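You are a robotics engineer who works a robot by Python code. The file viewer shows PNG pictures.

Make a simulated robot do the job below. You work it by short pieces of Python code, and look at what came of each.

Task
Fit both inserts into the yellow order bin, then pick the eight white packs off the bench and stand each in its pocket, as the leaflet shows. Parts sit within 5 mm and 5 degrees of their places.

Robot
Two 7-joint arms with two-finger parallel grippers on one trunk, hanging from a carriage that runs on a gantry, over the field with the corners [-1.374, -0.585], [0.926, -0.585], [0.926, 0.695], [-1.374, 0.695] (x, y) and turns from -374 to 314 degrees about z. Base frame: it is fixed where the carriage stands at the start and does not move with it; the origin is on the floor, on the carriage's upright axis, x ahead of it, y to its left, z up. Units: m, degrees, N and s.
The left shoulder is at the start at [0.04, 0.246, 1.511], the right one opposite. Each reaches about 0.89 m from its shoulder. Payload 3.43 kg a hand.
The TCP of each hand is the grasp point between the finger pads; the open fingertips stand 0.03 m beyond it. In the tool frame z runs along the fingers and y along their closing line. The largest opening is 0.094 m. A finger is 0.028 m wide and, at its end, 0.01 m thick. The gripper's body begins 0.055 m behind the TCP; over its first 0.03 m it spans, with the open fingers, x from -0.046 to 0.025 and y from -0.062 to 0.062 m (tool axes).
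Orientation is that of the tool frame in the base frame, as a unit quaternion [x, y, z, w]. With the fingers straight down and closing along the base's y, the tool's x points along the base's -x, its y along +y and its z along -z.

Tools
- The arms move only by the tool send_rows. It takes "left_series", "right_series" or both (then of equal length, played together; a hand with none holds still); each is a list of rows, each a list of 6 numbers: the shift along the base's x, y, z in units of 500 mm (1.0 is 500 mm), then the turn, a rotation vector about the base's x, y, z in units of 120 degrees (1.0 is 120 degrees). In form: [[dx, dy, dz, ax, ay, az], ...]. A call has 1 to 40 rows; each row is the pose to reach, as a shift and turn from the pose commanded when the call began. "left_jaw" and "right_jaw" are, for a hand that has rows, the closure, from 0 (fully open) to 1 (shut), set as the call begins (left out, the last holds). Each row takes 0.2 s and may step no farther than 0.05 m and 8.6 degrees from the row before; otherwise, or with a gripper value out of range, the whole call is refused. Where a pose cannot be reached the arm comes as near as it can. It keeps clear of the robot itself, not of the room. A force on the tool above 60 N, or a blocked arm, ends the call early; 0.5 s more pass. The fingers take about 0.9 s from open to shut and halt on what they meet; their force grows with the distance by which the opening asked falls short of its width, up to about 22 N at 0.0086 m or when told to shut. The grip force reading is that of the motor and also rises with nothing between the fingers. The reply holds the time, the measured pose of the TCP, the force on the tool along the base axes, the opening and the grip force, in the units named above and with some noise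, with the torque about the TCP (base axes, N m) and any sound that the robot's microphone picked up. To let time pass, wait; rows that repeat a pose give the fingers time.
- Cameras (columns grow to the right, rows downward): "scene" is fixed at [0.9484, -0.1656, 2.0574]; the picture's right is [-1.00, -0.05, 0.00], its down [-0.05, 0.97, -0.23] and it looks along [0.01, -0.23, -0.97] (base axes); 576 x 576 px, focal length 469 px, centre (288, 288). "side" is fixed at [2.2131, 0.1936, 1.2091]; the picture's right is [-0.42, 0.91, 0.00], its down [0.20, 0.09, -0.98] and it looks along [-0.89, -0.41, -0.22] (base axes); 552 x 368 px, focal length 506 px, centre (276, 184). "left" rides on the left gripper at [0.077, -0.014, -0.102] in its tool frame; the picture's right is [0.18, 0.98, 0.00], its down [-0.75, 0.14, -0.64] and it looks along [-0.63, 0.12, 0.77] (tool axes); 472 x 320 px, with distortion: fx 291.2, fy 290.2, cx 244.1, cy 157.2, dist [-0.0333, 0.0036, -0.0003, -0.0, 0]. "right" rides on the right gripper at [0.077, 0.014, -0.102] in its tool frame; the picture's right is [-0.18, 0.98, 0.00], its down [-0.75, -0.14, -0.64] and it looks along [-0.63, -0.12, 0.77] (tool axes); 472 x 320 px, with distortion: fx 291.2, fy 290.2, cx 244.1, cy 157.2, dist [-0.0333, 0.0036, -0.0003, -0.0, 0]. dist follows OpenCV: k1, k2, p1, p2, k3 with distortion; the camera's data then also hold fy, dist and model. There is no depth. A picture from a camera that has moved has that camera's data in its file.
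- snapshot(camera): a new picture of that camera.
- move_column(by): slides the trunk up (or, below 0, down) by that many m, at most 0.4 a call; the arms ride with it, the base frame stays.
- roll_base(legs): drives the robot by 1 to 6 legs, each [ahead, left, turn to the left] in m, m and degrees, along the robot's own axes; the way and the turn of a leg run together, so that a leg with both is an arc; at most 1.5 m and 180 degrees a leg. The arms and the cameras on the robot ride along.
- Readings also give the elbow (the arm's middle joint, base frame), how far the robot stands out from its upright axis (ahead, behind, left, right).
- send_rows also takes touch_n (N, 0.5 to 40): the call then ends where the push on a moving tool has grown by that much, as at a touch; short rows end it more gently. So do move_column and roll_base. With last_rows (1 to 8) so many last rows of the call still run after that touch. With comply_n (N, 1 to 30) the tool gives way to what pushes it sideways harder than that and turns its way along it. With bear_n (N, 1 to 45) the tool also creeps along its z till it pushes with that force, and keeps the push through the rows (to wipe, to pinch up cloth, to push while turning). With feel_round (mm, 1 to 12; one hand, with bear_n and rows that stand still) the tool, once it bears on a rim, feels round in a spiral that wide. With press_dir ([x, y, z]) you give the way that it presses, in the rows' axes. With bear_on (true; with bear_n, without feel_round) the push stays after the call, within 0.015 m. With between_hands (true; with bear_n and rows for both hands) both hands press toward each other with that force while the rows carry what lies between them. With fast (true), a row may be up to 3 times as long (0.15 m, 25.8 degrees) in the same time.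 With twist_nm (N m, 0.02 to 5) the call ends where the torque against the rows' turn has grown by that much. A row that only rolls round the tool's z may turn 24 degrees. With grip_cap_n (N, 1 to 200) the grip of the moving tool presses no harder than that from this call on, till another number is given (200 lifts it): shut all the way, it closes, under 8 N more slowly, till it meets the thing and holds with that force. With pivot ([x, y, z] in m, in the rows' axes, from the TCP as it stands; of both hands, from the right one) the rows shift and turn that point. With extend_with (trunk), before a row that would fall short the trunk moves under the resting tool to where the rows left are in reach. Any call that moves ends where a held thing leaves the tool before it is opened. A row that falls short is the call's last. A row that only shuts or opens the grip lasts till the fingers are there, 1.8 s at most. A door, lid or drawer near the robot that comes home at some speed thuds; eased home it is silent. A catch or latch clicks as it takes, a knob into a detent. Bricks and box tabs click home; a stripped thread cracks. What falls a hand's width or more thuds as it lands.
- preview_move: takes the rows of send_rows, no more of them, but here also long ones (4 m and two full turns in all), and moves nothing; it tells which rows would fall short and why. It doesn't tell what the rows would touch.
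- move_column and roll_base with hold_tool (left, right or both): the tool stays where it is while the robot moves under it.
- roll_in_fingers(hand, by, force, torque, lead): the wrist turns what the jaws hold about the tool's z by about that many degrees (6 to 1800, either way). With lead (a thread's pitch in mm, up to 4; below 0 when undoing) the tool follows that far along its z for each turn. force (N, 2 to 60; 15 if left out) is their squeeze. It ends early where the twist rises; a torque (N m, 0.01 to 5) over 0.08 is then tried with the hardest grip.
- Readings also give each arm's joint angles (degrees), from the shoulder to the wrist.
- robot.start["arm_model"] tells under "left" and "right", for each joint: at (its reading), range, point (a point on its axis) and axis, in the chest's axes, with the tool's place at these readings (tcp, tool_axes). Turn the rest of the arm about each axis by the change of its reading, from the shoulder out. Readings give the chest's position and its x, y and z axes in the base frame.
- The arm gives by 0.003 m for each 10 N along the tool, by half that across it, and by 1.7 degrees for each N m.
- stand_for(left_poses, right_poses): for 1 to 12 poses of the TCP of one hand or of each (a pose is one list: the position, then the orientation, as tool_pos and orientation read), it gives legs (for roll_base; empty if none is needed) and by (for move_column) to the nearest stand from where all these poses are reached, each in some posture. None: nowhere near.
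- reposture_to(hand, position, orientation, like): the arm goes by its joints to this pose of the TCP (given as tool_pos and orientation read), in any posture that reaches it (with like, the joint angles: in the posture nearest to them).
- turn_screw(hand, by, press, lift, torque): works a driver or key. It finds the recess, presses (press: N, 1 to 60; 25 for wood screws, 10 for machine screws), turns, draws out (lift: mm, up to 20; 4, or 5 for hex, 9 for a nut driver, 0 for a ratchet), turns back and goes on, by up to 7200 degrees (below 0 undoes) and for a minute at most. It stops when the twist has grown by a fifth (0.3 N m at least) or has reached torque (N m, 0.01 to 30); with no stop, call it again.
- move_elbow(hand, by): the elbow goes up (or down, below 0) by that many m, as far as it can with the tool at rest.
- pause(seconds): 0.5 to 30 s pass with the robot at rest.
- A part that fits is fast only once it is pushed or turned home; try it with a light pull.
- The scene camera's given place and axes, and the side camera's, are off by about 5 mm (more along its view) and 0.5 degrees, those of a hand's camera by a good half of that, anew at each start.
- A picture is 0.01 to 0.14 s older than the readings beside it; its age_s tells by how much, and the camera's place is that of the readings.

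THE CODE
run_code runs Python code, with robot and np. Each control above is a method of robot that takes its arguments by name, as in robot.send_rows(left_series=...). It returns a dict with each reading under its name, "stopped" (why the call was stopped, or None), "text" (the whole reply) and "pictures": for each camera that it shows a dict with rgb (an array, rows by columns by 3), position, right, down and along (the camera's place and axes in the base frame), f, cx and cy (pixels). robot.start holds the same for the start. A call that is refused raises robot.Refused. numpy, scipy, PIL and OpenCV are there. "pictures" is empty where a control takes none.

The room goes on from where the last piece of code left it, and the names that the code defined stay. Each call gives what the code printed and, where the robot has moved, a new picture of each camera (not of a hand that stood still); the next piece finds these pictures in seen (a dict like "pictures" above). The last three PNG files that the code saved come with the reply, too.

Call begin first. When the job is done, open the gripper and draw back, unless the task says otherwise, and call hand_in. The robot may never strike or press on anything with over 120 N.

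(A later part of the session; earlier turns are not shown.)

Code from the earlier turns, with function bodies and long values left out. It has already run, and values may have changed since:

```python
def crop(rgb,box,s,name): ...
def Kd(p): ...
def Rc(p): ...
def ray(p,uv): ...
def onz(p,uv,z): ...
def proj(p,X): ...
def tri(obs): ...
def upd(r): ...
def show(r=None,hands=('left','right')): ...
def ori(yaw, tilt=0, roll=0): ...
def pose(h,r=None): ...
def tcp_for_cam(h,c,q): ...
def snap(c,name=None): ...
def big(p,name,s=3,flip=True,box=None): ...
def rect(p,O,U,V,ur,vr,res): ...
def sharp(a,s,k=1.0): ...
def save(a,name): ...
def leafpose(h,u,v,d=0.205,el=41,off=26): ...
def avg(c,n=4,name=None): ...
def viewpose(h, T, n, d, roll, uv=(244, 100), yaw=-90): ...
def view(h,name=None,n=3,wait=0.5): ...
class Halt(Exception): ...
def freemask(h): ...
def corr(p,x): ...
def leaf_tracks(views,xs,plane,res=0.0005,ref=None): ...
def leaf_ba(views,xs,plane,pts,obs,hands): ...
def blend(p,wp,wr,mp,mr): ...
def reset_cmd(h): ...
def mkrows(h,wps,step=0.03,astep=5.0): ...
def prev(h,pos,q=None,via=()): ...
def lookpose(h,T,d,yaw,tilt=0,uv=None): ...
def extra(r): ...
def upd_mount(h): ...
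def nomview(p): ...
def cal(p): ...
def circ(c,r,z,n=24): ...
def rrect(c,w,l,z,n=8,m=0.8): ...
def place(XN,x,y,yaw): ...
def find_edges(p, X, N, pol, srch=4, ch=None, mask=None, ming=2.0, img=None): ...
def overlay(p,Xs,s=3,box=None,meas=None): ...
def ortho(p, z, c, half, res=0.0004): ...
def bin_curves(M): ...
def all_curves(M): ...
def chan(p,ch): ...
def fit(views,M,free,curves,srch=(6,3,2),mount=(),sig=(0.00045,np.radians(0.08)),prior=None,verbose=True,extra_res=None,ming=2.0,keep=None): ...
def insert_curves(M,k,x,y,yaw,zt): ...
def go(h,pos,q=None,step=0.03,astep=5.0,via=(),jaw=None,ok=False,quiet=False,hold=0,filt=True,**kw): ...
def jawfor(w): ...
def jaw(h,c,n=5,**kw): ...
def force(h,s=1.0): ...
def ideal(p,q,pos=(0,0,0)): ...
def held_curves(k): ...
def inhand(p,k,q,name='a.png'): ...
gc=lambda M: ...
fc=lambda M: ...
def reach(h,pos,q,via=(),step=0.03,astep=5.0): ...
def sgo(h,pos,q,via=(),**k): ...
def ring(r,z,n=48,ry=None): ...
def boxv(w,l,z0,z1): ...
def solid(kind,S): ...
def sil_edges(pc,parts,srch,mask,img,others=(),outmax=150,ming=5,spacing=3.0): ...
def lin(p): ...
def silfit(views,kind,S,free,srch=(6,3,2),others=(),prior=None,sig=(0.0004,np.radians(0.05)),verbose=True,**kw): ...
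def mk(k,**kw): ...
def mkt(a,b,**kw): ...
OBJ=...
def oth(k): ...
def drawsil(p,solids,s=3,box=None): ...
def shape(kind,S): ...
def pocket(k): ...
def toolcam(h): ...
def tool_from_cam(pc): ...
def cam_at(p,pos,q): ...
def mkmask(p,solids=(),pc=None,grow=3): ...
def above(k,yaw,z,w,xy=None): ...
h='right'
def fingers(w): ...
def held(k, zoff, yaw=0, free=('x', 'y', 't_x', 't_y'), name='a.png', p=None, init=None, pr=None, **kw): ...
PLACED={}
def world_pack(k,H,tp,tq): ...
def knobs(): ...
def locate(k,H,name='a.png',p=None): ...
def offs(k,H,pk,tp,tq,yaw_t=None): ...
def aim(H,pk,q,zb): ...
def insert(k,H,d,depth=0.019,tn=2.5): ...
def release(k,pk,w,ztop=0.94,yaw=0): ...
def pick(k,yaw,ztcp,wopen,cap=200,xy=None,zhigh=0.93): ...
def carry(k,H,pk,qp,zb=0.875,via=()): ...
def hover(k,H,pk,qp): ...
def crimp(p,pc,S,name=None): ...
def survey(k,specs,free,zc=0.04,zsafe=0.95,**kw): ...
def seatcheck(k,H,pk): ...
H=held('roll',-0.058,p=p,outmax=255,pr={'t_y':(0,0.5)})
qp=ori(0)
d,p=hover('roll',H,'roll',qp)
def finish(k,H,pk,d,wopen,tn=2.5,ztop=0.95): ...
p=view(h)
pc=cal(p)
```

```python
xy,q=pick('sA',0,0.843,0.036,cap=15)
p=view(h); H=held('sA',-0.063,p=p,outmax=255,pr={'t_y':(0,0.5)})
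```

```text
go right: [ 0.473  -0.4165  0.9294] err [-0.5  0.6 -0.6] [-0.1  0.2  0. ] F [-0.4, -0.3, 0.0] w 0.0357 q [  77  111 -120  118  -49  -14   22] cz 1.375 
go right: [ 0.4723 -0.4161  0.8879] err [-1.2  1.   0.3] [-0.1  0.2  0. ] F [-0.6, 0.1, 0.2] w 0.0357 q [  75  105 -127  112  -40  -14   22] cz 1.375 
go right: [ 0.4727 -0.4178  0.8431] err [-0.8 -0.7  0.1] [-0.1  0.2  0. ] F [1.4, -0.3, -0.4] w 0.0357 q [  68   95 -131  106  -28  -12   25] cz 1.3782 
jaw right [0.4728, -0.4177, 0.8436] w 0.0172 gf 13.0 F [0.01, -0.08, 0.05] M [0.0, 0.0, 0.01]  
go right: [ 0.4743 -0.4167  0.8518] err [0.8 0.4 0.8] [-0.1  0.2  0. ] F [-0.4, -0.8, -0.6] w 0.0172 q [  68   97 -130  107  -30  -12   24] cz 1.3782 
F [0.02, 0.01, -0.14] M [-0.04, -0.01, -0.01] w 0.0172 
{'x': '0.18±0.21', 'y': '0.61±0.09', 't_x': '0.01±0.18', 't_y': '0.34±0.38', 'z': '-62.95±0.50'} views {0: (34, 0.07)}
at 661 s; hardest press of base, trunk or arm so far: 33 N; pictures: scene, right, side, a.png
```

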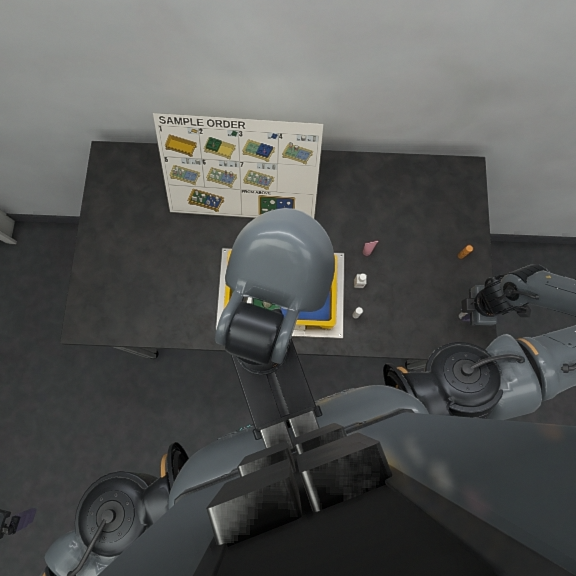

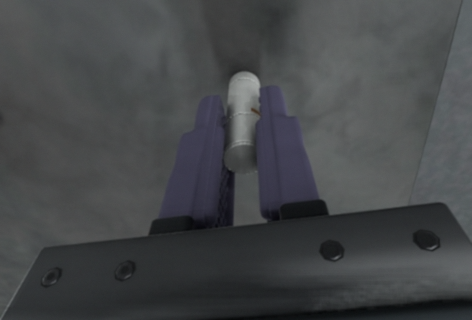

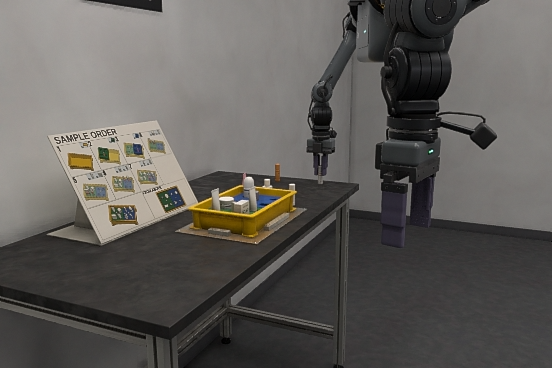

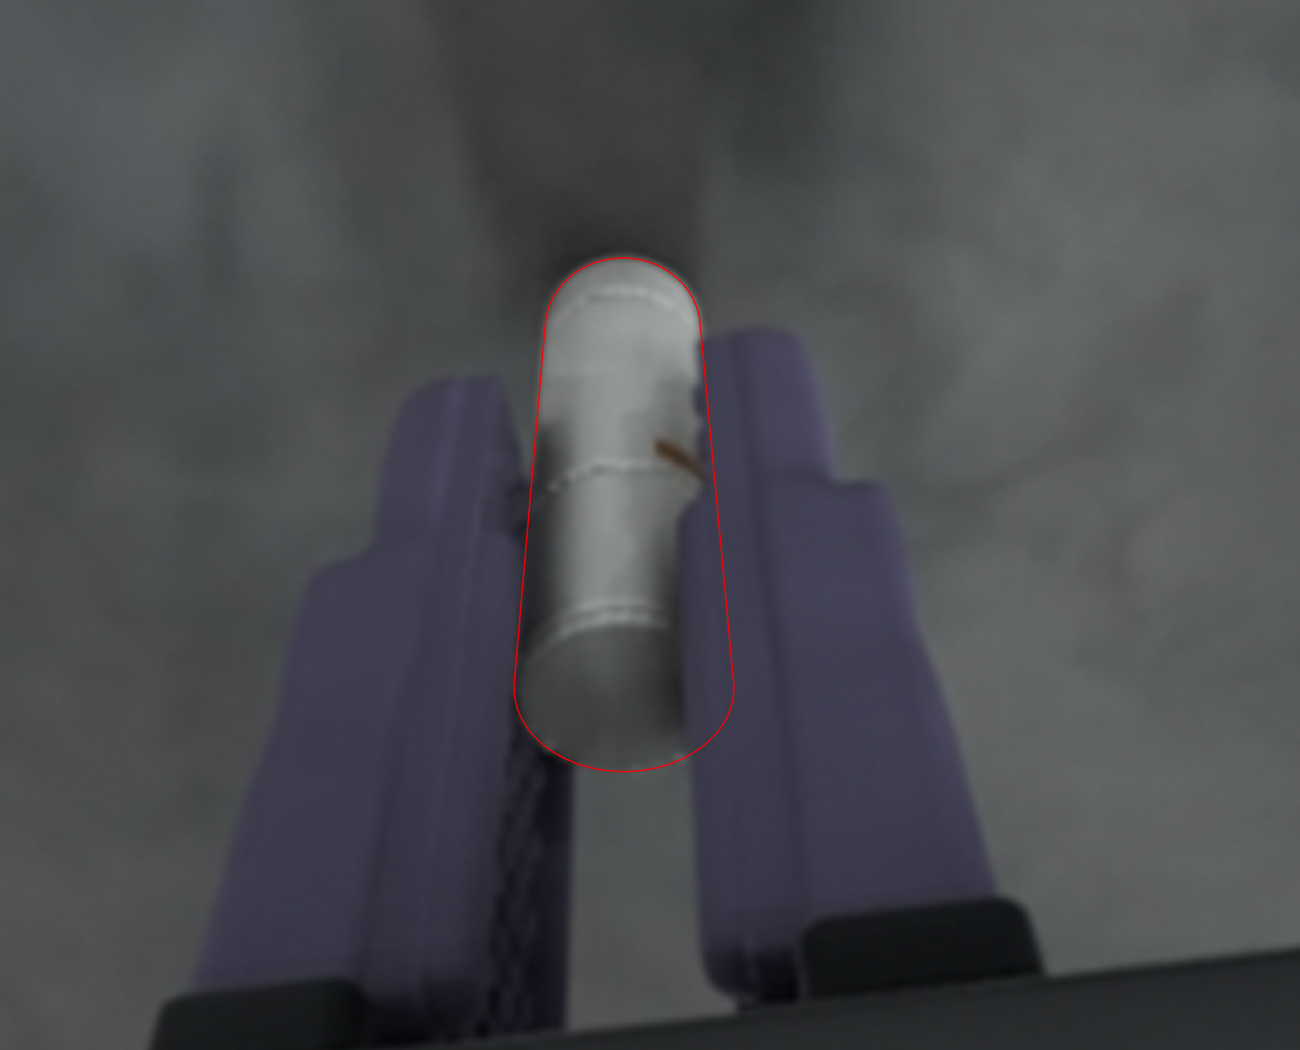

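```python
qp=ori(90); carry('sA',H,'s1',qp,zb=0.90)
for zb in(0.885,0.87): go(h,aim(H,'s1',qp,zb),qp,step=0.005,touch_n=2.5,quiet=True)
d,p=hover('sA',H,'s1',qp)
```

```text
go right: [ 0.4735 -0.417   0.9611] err [-0.1  0.1 -1.8] [-0.1  0.2  0. ] F [-0.2, -0.1, -0.3] w 0.0172 q [  69  113 -109  121  -52  -12   24] cz 1.3782 
go right: [ 0.9406 -0.5065  0.962 ] err [ 0.6 -1.  -0.9] [-0. -0.  0.] F [0.7, -0.8, -0.4] w 0.0172 q [  80   32 -105  105  -73  -13    4] cz 1.3755 
go right: [ 0.941  -0.5041  0.8924] err [1.  1.4 0.5] [ 0.1  0.1 -0.1] F [0.3, 0.6, 0.4] w 0.0172 q [  75   30 -109   97  -65  -16   -2] cz 1.3725 
  bottom-pocket [0.49 0.66 8.69] mm, lean [0.12 0.3 ], yaw 90.05, tool-cmd [0.49 0.44 0.94]
at 680 s; hardest press of base, trunk or arm so far: 33 N; pictures: scene, right, side, a.png
```

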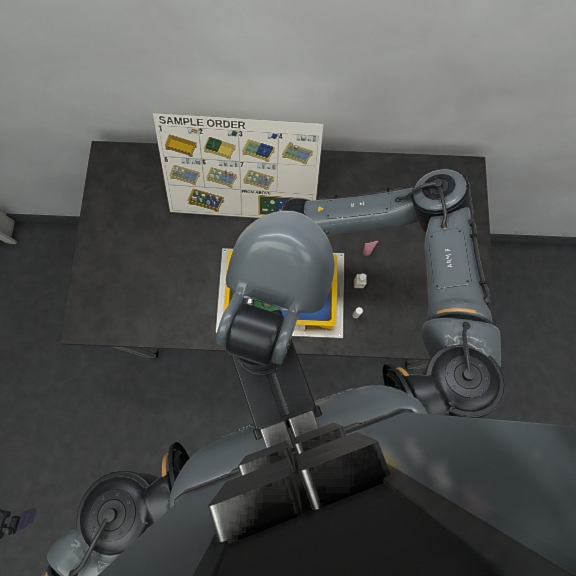

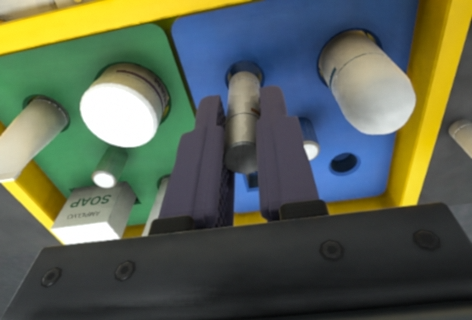

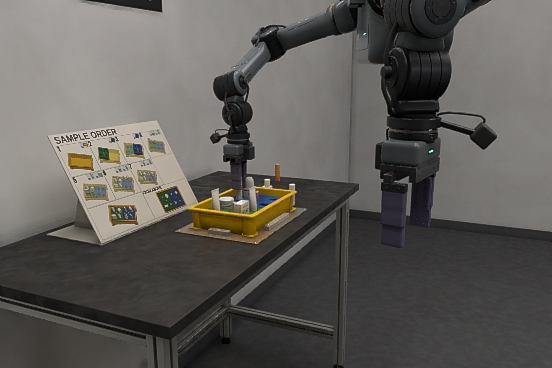

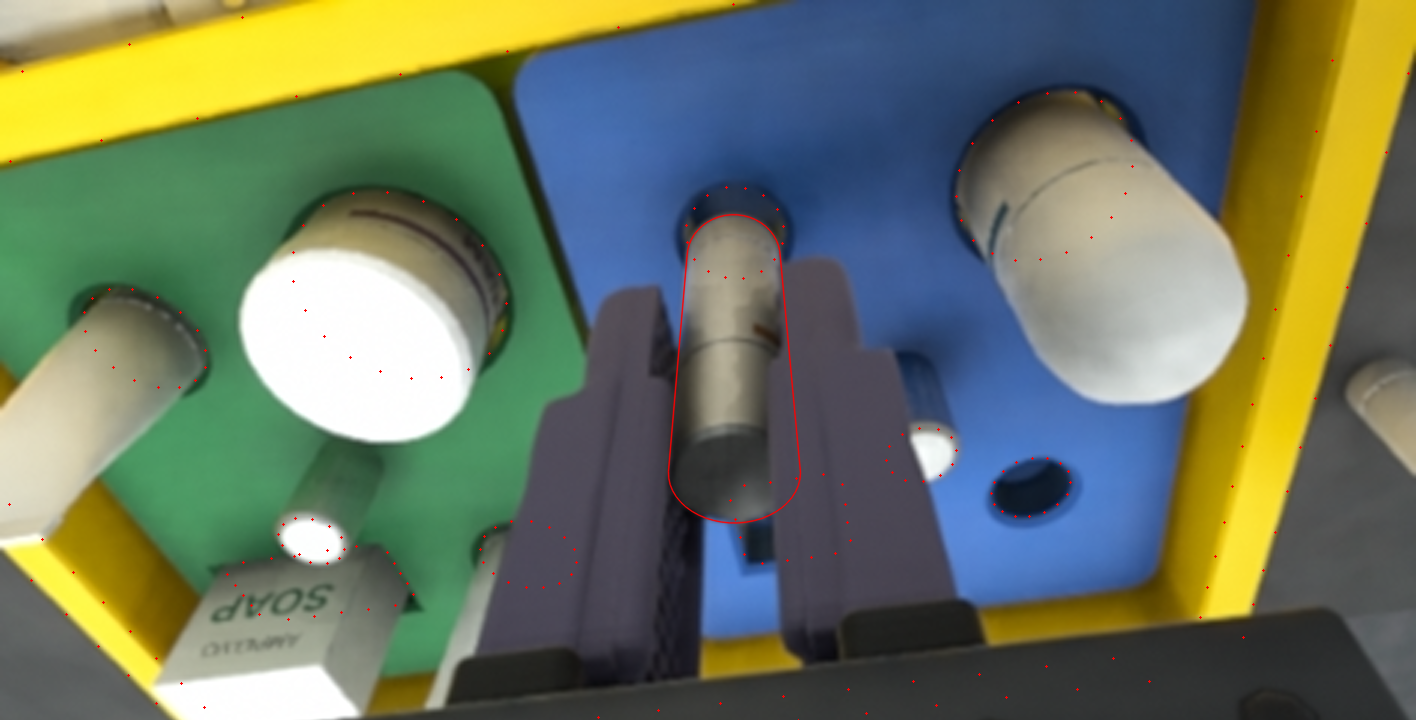

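```python
finish('sA',H,'s1',d,0.032,tn=2.0)
p=view(h); pc=cal(p); save(drawsil(pc,[V for k in PLACED for V in solid(*OBJ[k])],3,(0,0,472,240)),'b.png')
sgo(h,[0.80,-0.47,0.965],ori(80),jaw=0.0)
vs=survey('sB',[(0.26,80,0),(0.25,130,0),(0.24,0,0)],['x','y'],zsafe=0.955)
```

```text
go right: [ 0.9412 -0.5058  0.8866] err [ 1.4 -0.   0.3] [-0. -0.  0.] F [-0.3, -0.2, -0.8] w 0.0172 q [  74   29 -110   96  -64  -16   -2] cz 1.3725 
go right: [ 0.9399 -0.5069  0.8698] err [ 0.1 -1.1  5.5] [-0. -0.  0.] F [0.5, 1.0, -0.4] w 0.0172 q [  73   28 -110   94  -62  -17   -4] cz 1.3725 stopped in row 19 (right hand): the force on the tool changed by as much as
  sunk below pocket rim mm 13.5
F [0.13, 0.0, 0.02] M [0.03, 0.02, 0.0] w 0.0172 
go right: [ 0.9394 -0.5072  0.8697] err [-0.4 -1.4  0.7] [-0. -0.  0.] F [0.23, 0.63, 2.7] w 0.0172 q [  73   29 -110   94  -62  -17   -4] cz 1.3725 
  bottom-pocket [ -0.    -0.29 -15.38] mm, lean [0.11 0.28], yaw 90.02, tool-cmd [ 0.33 -0.07 -0.72]
jaw right [0.9392, -0.5056, 0.8695] w 0.0324 gf 0.1 F [-0.23, 0.16, 0.06] M [-0.01, -0.01, 0.01]  
go right: [ 0.9408 -0.5062  0.891 ] err [ 1.  -0.4  1.4] [-0.  -0.  -0.1] F [0.3, -0.1, 0.2] w 0.0324 q [  74   30 -109   97  -65  -16   -2] cz 1.3725 
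go right: [ 0.938  -0.5058  0.9501] err [-1.8 -0.   0.1] [-0.  -0.  -0.1] F [-0.1, 0.3, 0.0] w 0.0324 q [  80   32 -105  104  -72  -14    3] cz 1.3725 
go right: [ 0.8001 -0.4688  0.9662] err [0.1 1.2 1.2] [-0.1  0.1  0. ] F [-1.1, 0.1, -0.1] w 0.0935 q [  80   57 -108  125  -71  -20    8] cz 1.3733 
{'x': '766.92±0.21', 'y': '-408.09±0.22'} views {0: (45, 0.12), 1: (46, 0.12), 2: (41, 0.12), 3: (31, 0.14), 4: (42, 0.13), 12: (35, 0.11)}
  near views only: {'x': '766.44±0.28', 'y': '-407.92±0.29'} views {0: (45, 0.12), 1: (45, 0.11), 2: (41, 0.12)}
at 705 s; hardest press of base, trunk or arm so far: 33 N; pictures: scene, right, side, b.png, a.png
```

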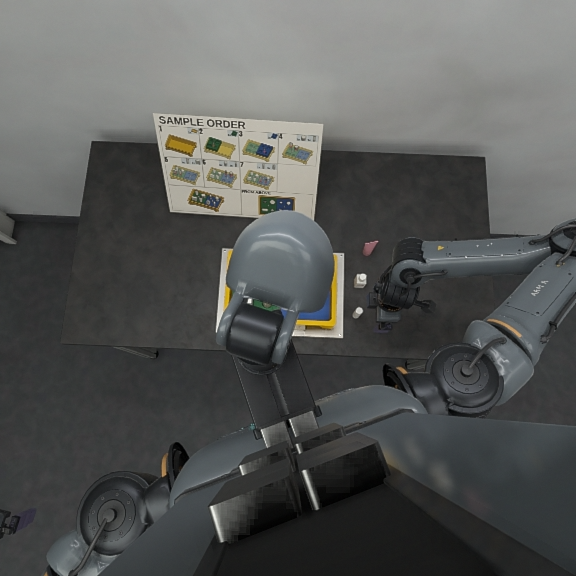

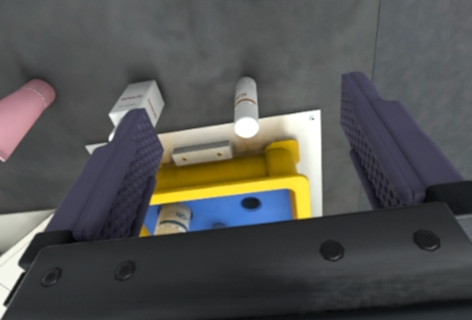

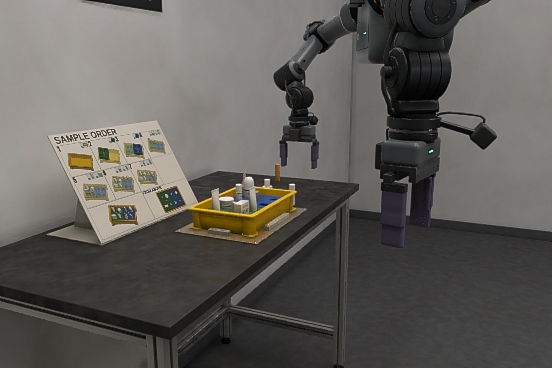

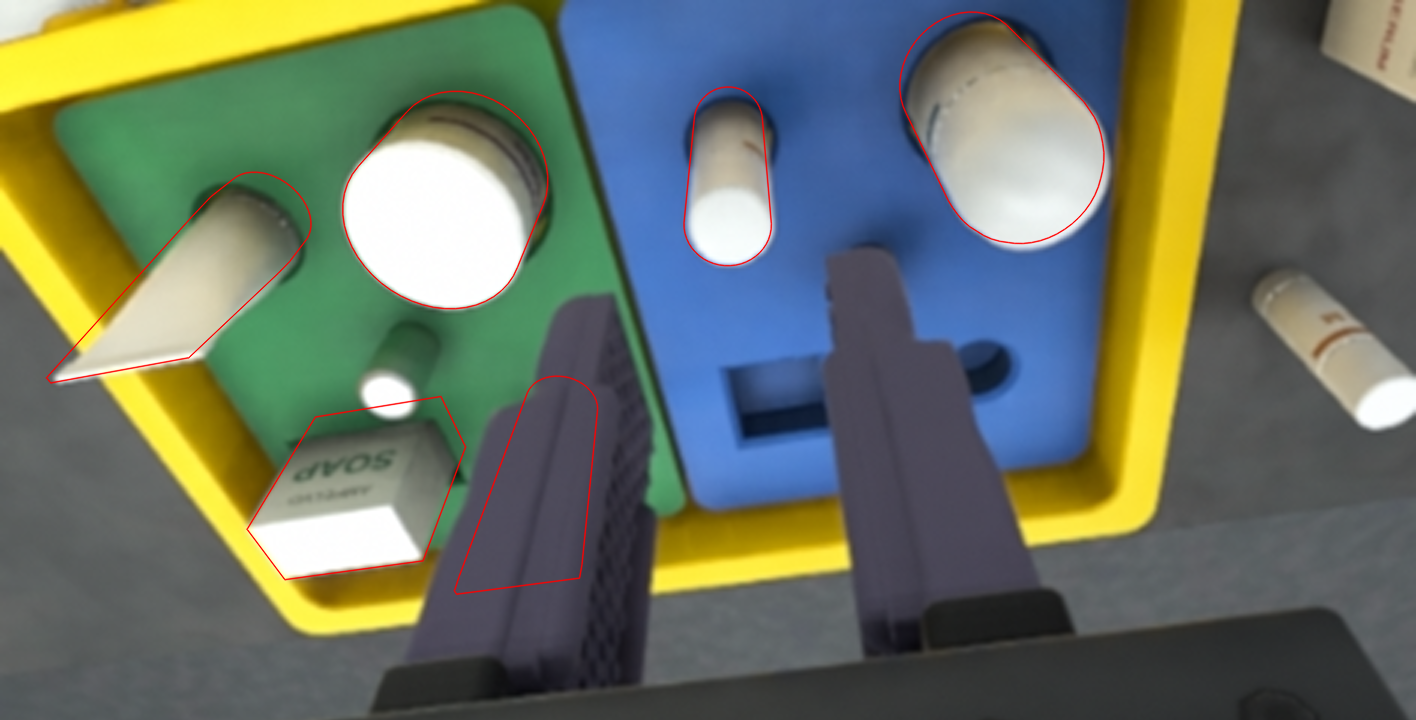

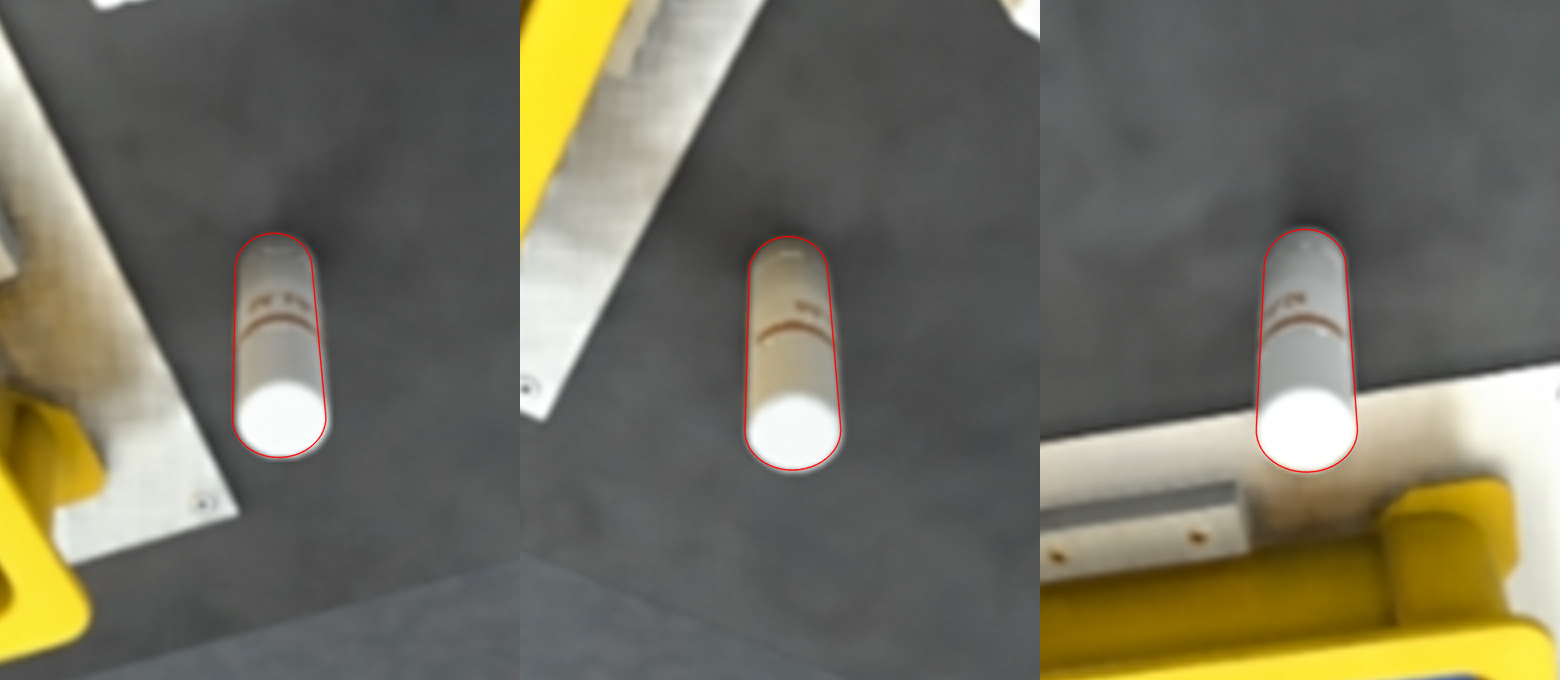

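```python
xy,q=pick('sB',0,0.843,0.036,cap=15)
p=view(h); H=held('sB',-0.063,p=p,outmax=255,pr={'t_y':(0,0.5)},name='b.png')
assert abs(H['x'])<0.003 and abs(H['y'])<0.002 and 0.015<p['w']<0.02
qp=ori(0); carry('sB',H,'s2',qp,zb=0.87); d,p=hover('sB',H,'s2',qp)
```

```text
go right: [ 0.7669 -0.4083  0.9307] err [-0.  -0.2  0.7] [-0.1  0.1  0. ] F [-0.2, 0.7, 0.2] w 0.0656 q [  70   62 -110  131  -66  -31   87] cz 1.3739 
go right: [ 0.7672 -0.4083  0.8878] err [ 0.3 -0.2  0.1] [0.  0.2 0. ] F [0.1, -0.2, -1.0] w 0.0356 q [  66   60 -112  125  -59  -34   80] cz 1.3738 
go right: [ 0.7666 -0.4081  0.8427] err [-0.3 -0.  -0.3] [-0.1  0.1 -0.1] F [0.4, -0.2, -0.2] w 0.0356 q [  61   57 -113  118  -51  -35   74] cz 1.3738 
jaw right [0.7666, -0.408, 0.8426] w 0.0173 gf 12.8 F [-0.04, 0.0, 0.04] M [0.03, -0.02, 0.03]  
go right: [ 0.7663 -0.4085  0.852 ] err [-0.6 -0.4  1. ] [-0.2 -0.3  0. ] F [-0.1, -0.7, 0.0] w 0.0173 q [  62   58 -113  119  -52  -35   74] cz 1.3738 
F [0.2, -0.13, -0.12] M [0.0, -0.01, -0.05] w 0.0173 
{'x': '-0.50±0.20', 'y': '0.34±0.09', 't_x': '-0.30±0.17', 't_y': '0.92±0.29', 'z': '-62.44±0.48'} views {0: (45, 0.11)}
go right: [ 0.7674 -0.4072  0.9318] err [ 0.6  0.9 -0.6] [-0.2 -0.3  0. ] F [-0.3, -0.4, -0.2] w 0.0173 q [  71   62 -110  132  -66  -31   86] cz 1.3723 
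go right: [ 0.8776 -0.424   0.9312] err [-0.3 -0.3 -1.2] [-0.2 -0.3  0. ] F [0.1, 0.4, 0.5] w 0.0173 q [  73   41 -106  121  -72  -25  100] cz 1.3727 
go right: [ 0.8766 -0.4229  0.8916] err [-1.3  0.8  0.2] [-0.2 -0.3  0. ] F [-0.5, 0.2, -0.4] w 0.0173 q [  68   40 -108  116  -67  -28   95] cz 1.3727 
  bottom-pocket [-0.67  0.18  8.67] mm, lean [ 0.98 -0.02], yaw 0.00, tool-cmd [-0.44 -0.26  0.97]
at 728 s; hardest press of base, trunk or arm so far: 33 N; pictures: scene, right, side, b.png, a.png
```

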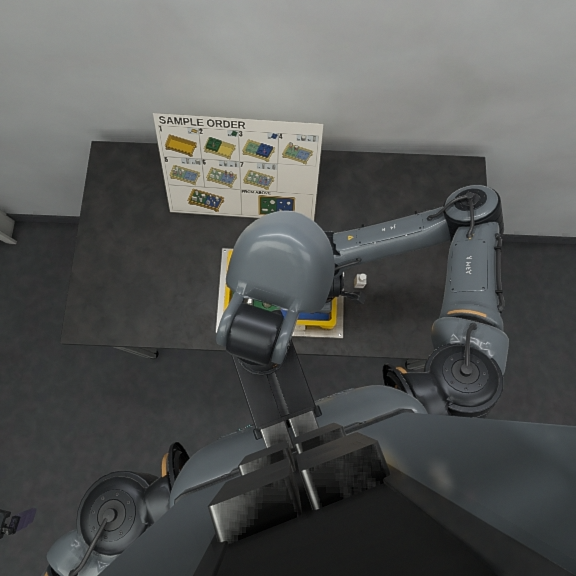

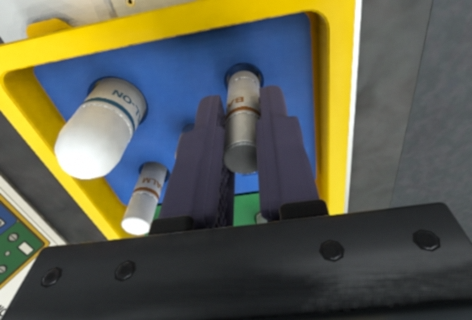

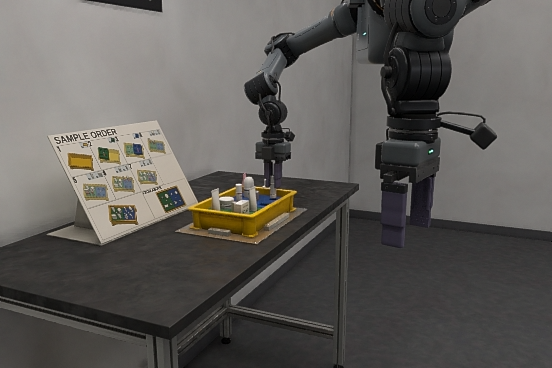

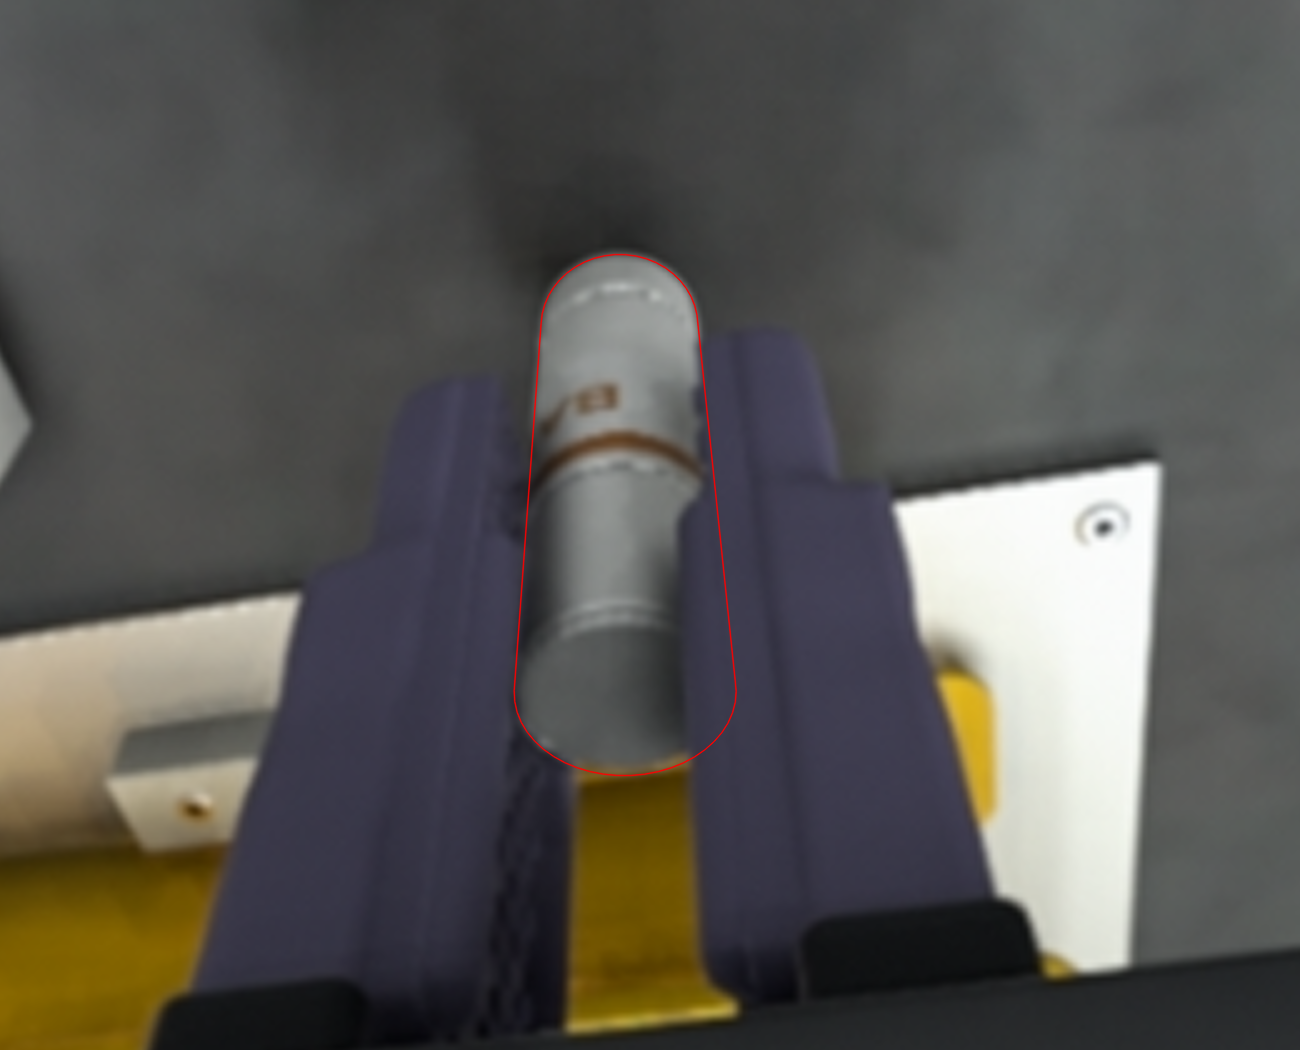

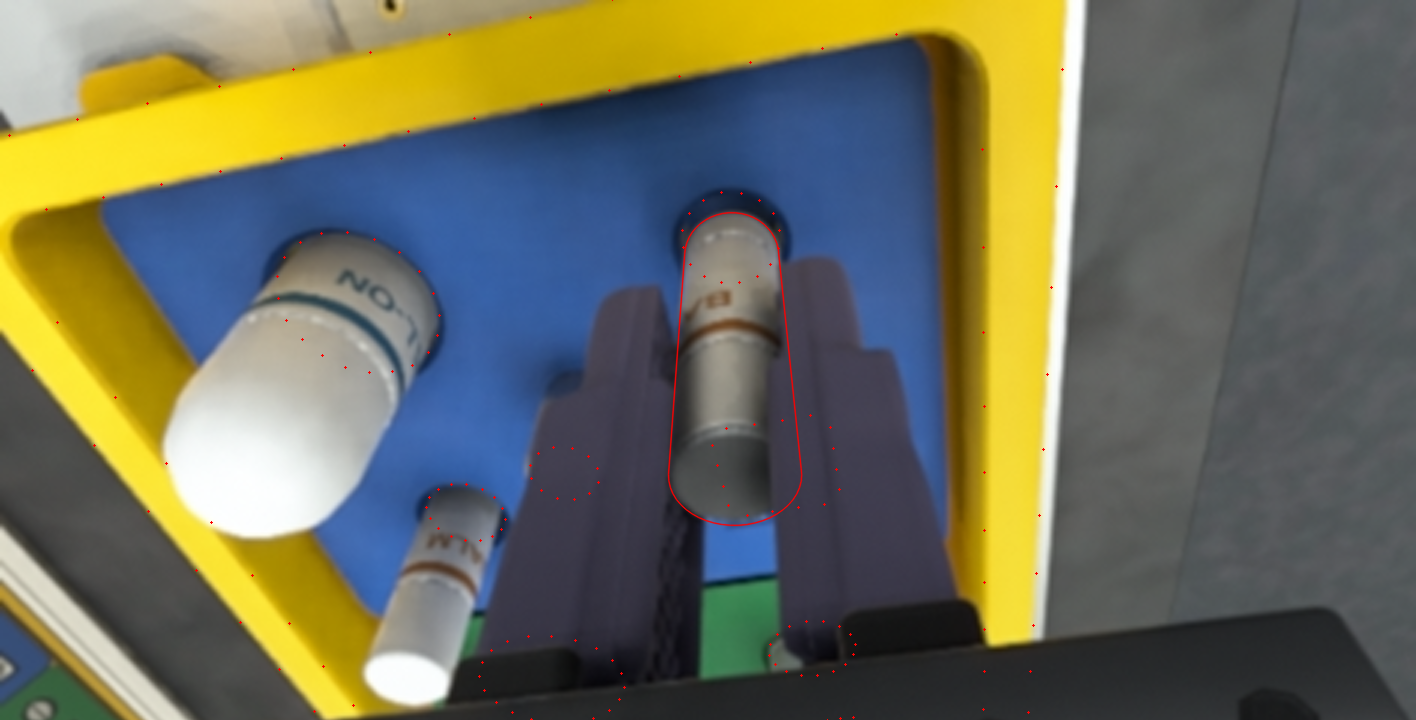

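```python
finish('sB',H,'s2',d,0.032,tn=2.0)
p=view(h); pc=cal(p); save(drawsil(pc,[V for k in PLACED for V in solid(*OBJ[k])],3,(0,0,472,240)),'b.png')
sgo(h,[0.77,-0.50,0.965],ori(30),jaw=0.0)
vs=survey('serum',[(0.26,135,0),(0.25,85,0),(0.25,40,0)],['x','y','yaw','w','hb','h','r'],zsafe=0.96)
```

```text
go right: [ 0.8786 -0.4232  0.8859] err [0.4 0.5 0.1] [ 0.4  0.2 -0.1] F [0.5, -0.1, -0.2] w 0.0173 q [  68   39 -108  114  -67  -28   94] cz 1.3727 
go right: [ 0.8783 -0.4235  0.8686] err [0.1 0.2 4.8] [ 0.4  0.  -0.1] F [0.9, 0.6, 0.4] w 0.0173 q [  66   38 -108  112  -65  -29   92] cz 1.3727 stopped in row 18 (right hand): the force on the tool changed by as much as
  sunk below pocket rim mm 14.2
F [0.4, 0.01, -0.04] M [0.0, 0.0, -0.04] w 0.0173 
go right: [ 0.8782 -0.4236  0.8686] err [-0.   0.1  0.8] [ 0.4  0.  -0.1] F [-0.17, -0.05, 0.1] w 0.0173 q [  66   38 -108  112  -65  -29   92] cz 1.3727 
go right: [ 0.8783 -0.4236  0.8686] err [0.1 0.1 1.6] [ 0.4  0.  -0.1] F [-0.44, 0.19, 3.12] w 0.0173 q [  66   38 -108  112  -65  -29   92] cz 1.3727 
  bottom-pocket [  0.51  -0.25 -14.53] mm, lean [0.93 0.01], yaw 0.00, tool-cmd [ 0.23 -0.54  1.63]
jaw right [0.8779, -0.4237, 0.8684] w 0.032 gf 0.0 F [0.03, 0.32, 0.52] M [-0.02, 0.03, 0.01]  
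go right: [ 0.8785 -0.4238  0.8886] err [ 0.3 -0.1  1. ] [ 0.4  0.  -0.1] F [-0.4, 0.5, 0.3] w 0.032 q [  68   39 -107  114  -68  -28   94] cz 1.3727 
go right: [ 0.8793 -0.4241  0.9501] err [ 1.1 -0.4  0.1] [ 0.4  0.  -0.1] F [0.1, 0.4, 0.2] w 0.032 q [  78   40 -109  123  -72  -22  104] cz 1.3726 
go right: [ 0.7708 -0.4996  0.9642] err [ 0.8  0.4 -0.8] [ 0.3 -0.2  0. ] F [0.5, -0.5, 0.0] w 0.0935 q [  84   62 -112  122  -68  -16   49] cz 1.3725 
{'x': '758.29±0.19', 'y': '-500.20±0.19', 'yaw': '-0.74±0.29', 'w': '25.43±0.08', 'hb': '50.57±0.35', 'h': '73.74±0.26', 'r': '9.03±0.11'} views {0: (50, 0.13), 1: (53, 0.15), 2: (46, 0.14), 3: (45, 0.2), 4: (36, 0.08), 5: (21, 0.12), 9: (10, 0.07), 11: (43, 0.11), 12: (46, 0.2)}
  near views only: {'x': '757.67±0.28', 'y': '-499.98±0.29', 'yaw': '-2.17±0.31'} views {0: (49, 0.13), 1: (52, 0.21), 2: (45, 0.12)}
at 754 s; hardest press of base, trunk or arm so far: 33 N; pictures: scene, right, side, b.png, a.png
```

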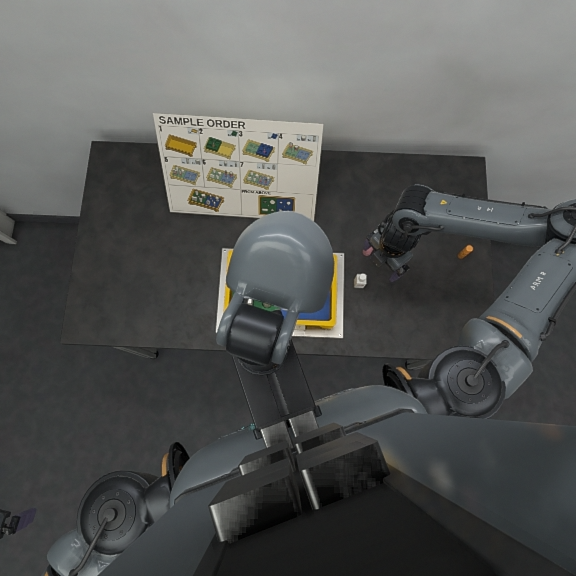

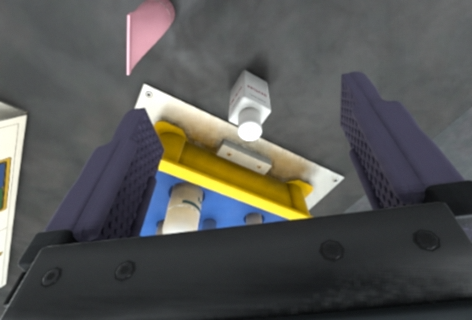

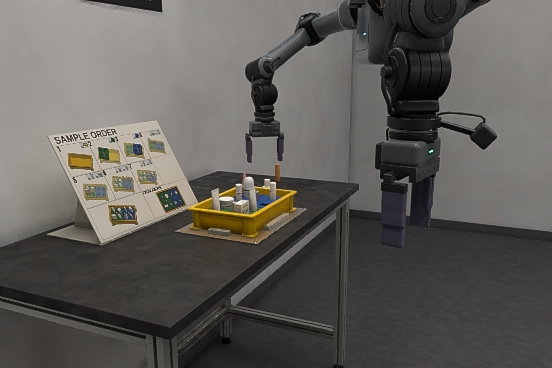

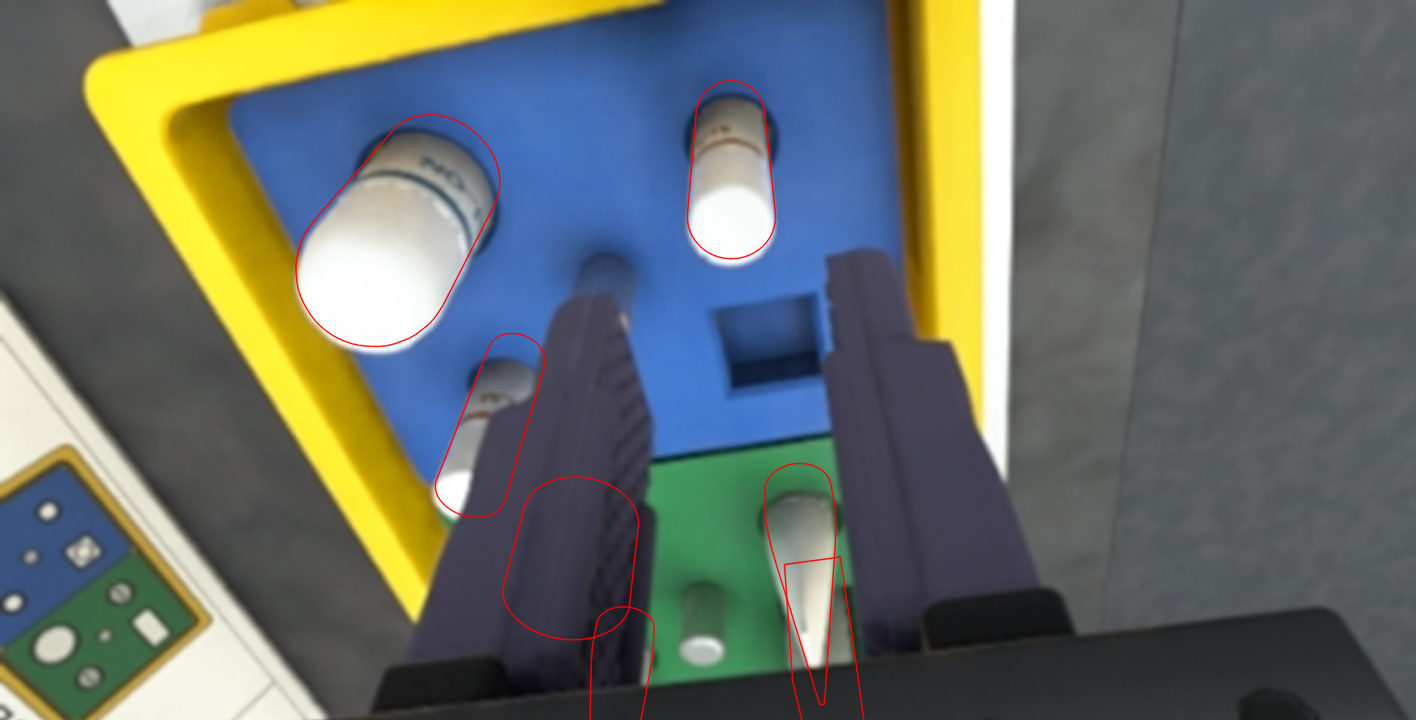

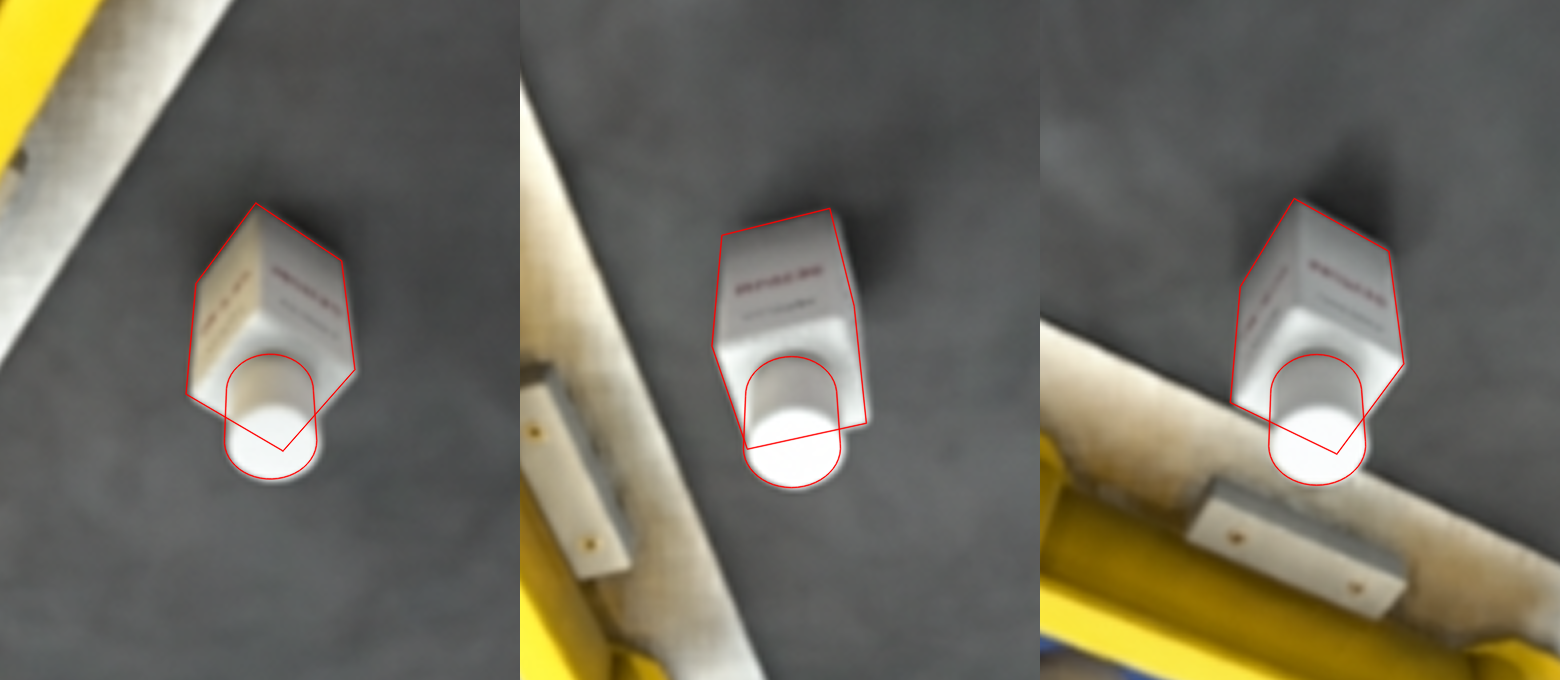

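```python
xy,q=pick('serum',-1.4,0.841,0.044,cap=200)
p=view(h); H=held('serum',-0.061,p=p,free=('x','y','yaw','t_x','t_y'),pr={'yaw':(0,0.4),'t_y':(0,0.5)},outmax=255)
```

```text
go right: [ 0.758  -0.4997  0.9316] err [-0.3  0.5  1.6] [ 0.1 -0.  -0.3] F [-0.1, 0.5, -0.5] w 0.0514 q [  80   62 -113  118  -63  -19   76] cz 1.3702 
go right: [ 0.7578 -0.5     0.8931] err [-0.5  0.2 -0.6] [ 0.1 -0.  -0.1] F [0.7, -0.2, 0.5] w 0.0444 q [  76   60 -115  113  -57  -21   73] cz 1.3725 
go right: [ 0.7583 -0.5002  0.8399] err [ 0.   0.  -1.1] [ 0.1 -0.  -0.1] F [0.6, 0.6, -0.1] w 0.0444 q [  69   56 -116  106  -50  -22   68] cz 1.3724 
jaw right [0.7583, -0.5002, 0.8398] w 0.025 gf 21.7 F [-0.02, -0.05, 0.01] M [-0.01, 0.01, -0.02]  
go right: [ 0.7572 -0.5006  0.8495] err [-1.1 -0.4  0.5] [ 0.1 -0.  -0.1] F [0.6, -0.4, -0.2] w 0.0249 q [  70   56 -116  107  -51  -22   69] cz 1.3724 
F [-0.04, 0.08, -0.44] M [-0.03, -0.01, 0.04] w 0.0249 
{'x': '-0.22±0.18', 'y': '0.95±0.12', 'yaw': '-0.08±0.38', 't_x': '0.46±0.17', 't_y': '0.24±0.25', 'z': '-60.15±0.37'} views {0: (64, 0.13)}
at 767 s; hardest press of base, trunk or arm so far: 33 N; pictures: scene, right, side, a.png
```

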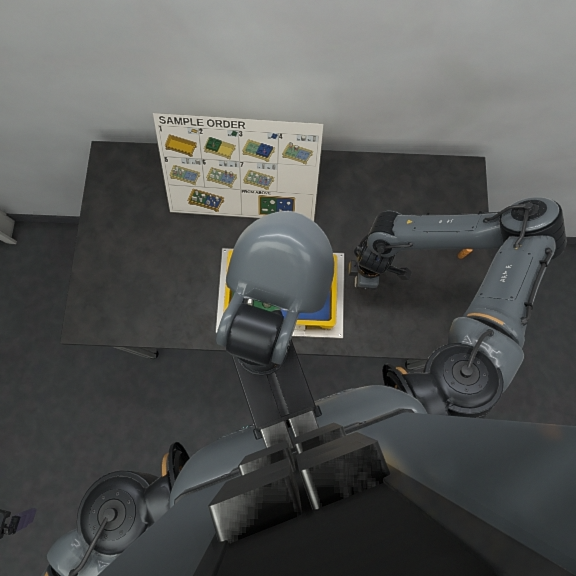

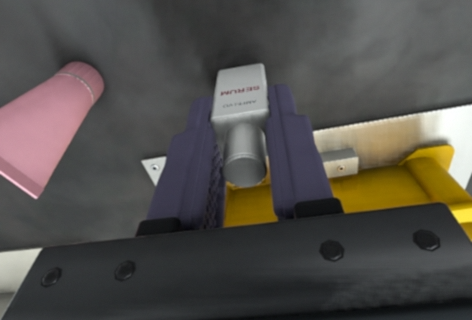

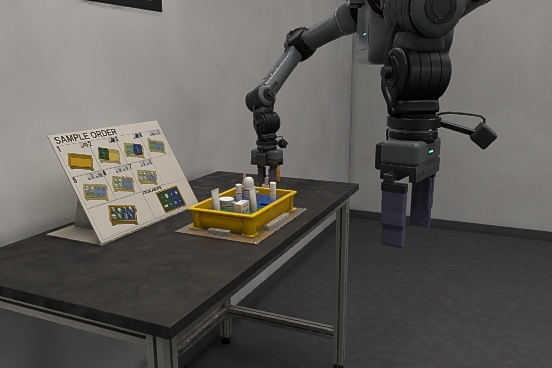

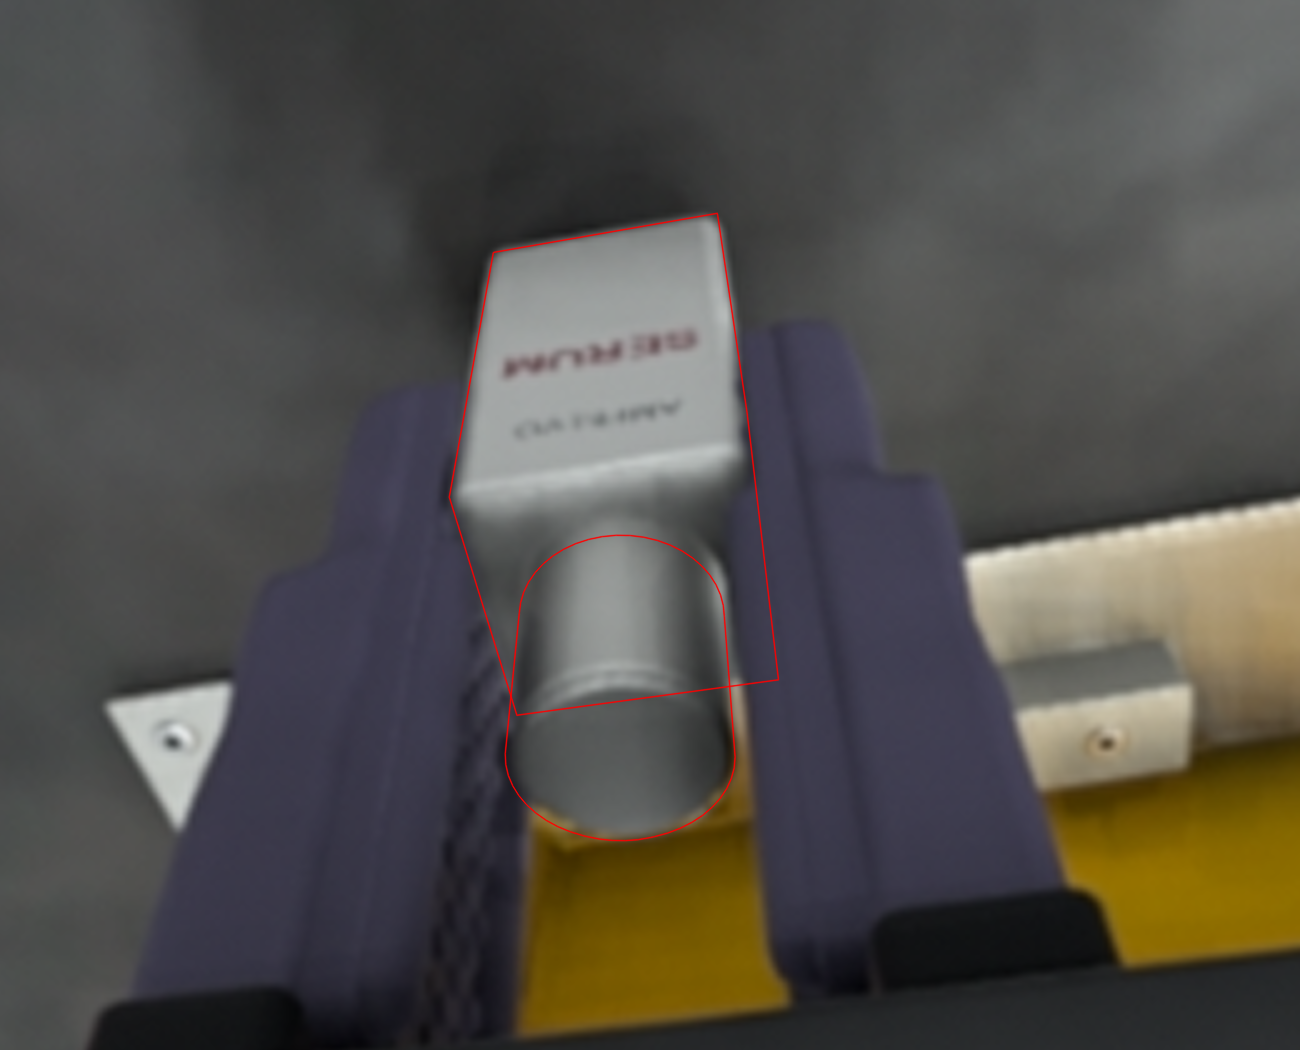

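```python
H.update(y=0.0007,t_x=0,t_y=0,x=-0.0001)
qp=ori(0); carry('serum',H,'sq',qp,zb=0.902)
for zb in(0.887,0.871): go(h,aim(H,'sq',qp,zb),qp,step=0.005,touch_n=2.5,quiet=True)
d,p=hover('serum',H,'sq',qp)
```

```text
go right: [ 0.7593 -0.5019  0.9637] err [ 1.1 -1.6  1.5] [-0.   0.  -0.1] F [-0.9, -0.3, 0.0] w 0.0249 q [  83   64 -111  122  -68  -17   79] cz 1.3722 
go right: [ 0.939  -0.4251  0.9612] err [-0.5 -1.1 -1. ] [-0.1  0.  -0.2] F [0.0, 0.5, -0.8] w 0.0249 q [  83   28 -111  118  -71  -16  110] cz 1.3706 
go right: [ 0.9406 -0.4237  0.8892] err [1.1 0.3 0. ] [0.  0.  0.2] F [0.9, 0.0, -0.3] w 0.0249 q [  75   26 -114  109  -64  -22  102] cz 1.3706 
  bottom-pocket [0.98 0.57 7.28] mm, lean [ 0.03 -0.02], yaw 0.24, tool-cmd [ 0.88  0.52 -0.4 ]
at 783 s; hardest press of base, trunk or arm so far: 33 N; pictures: scene, right, side, a.png
```

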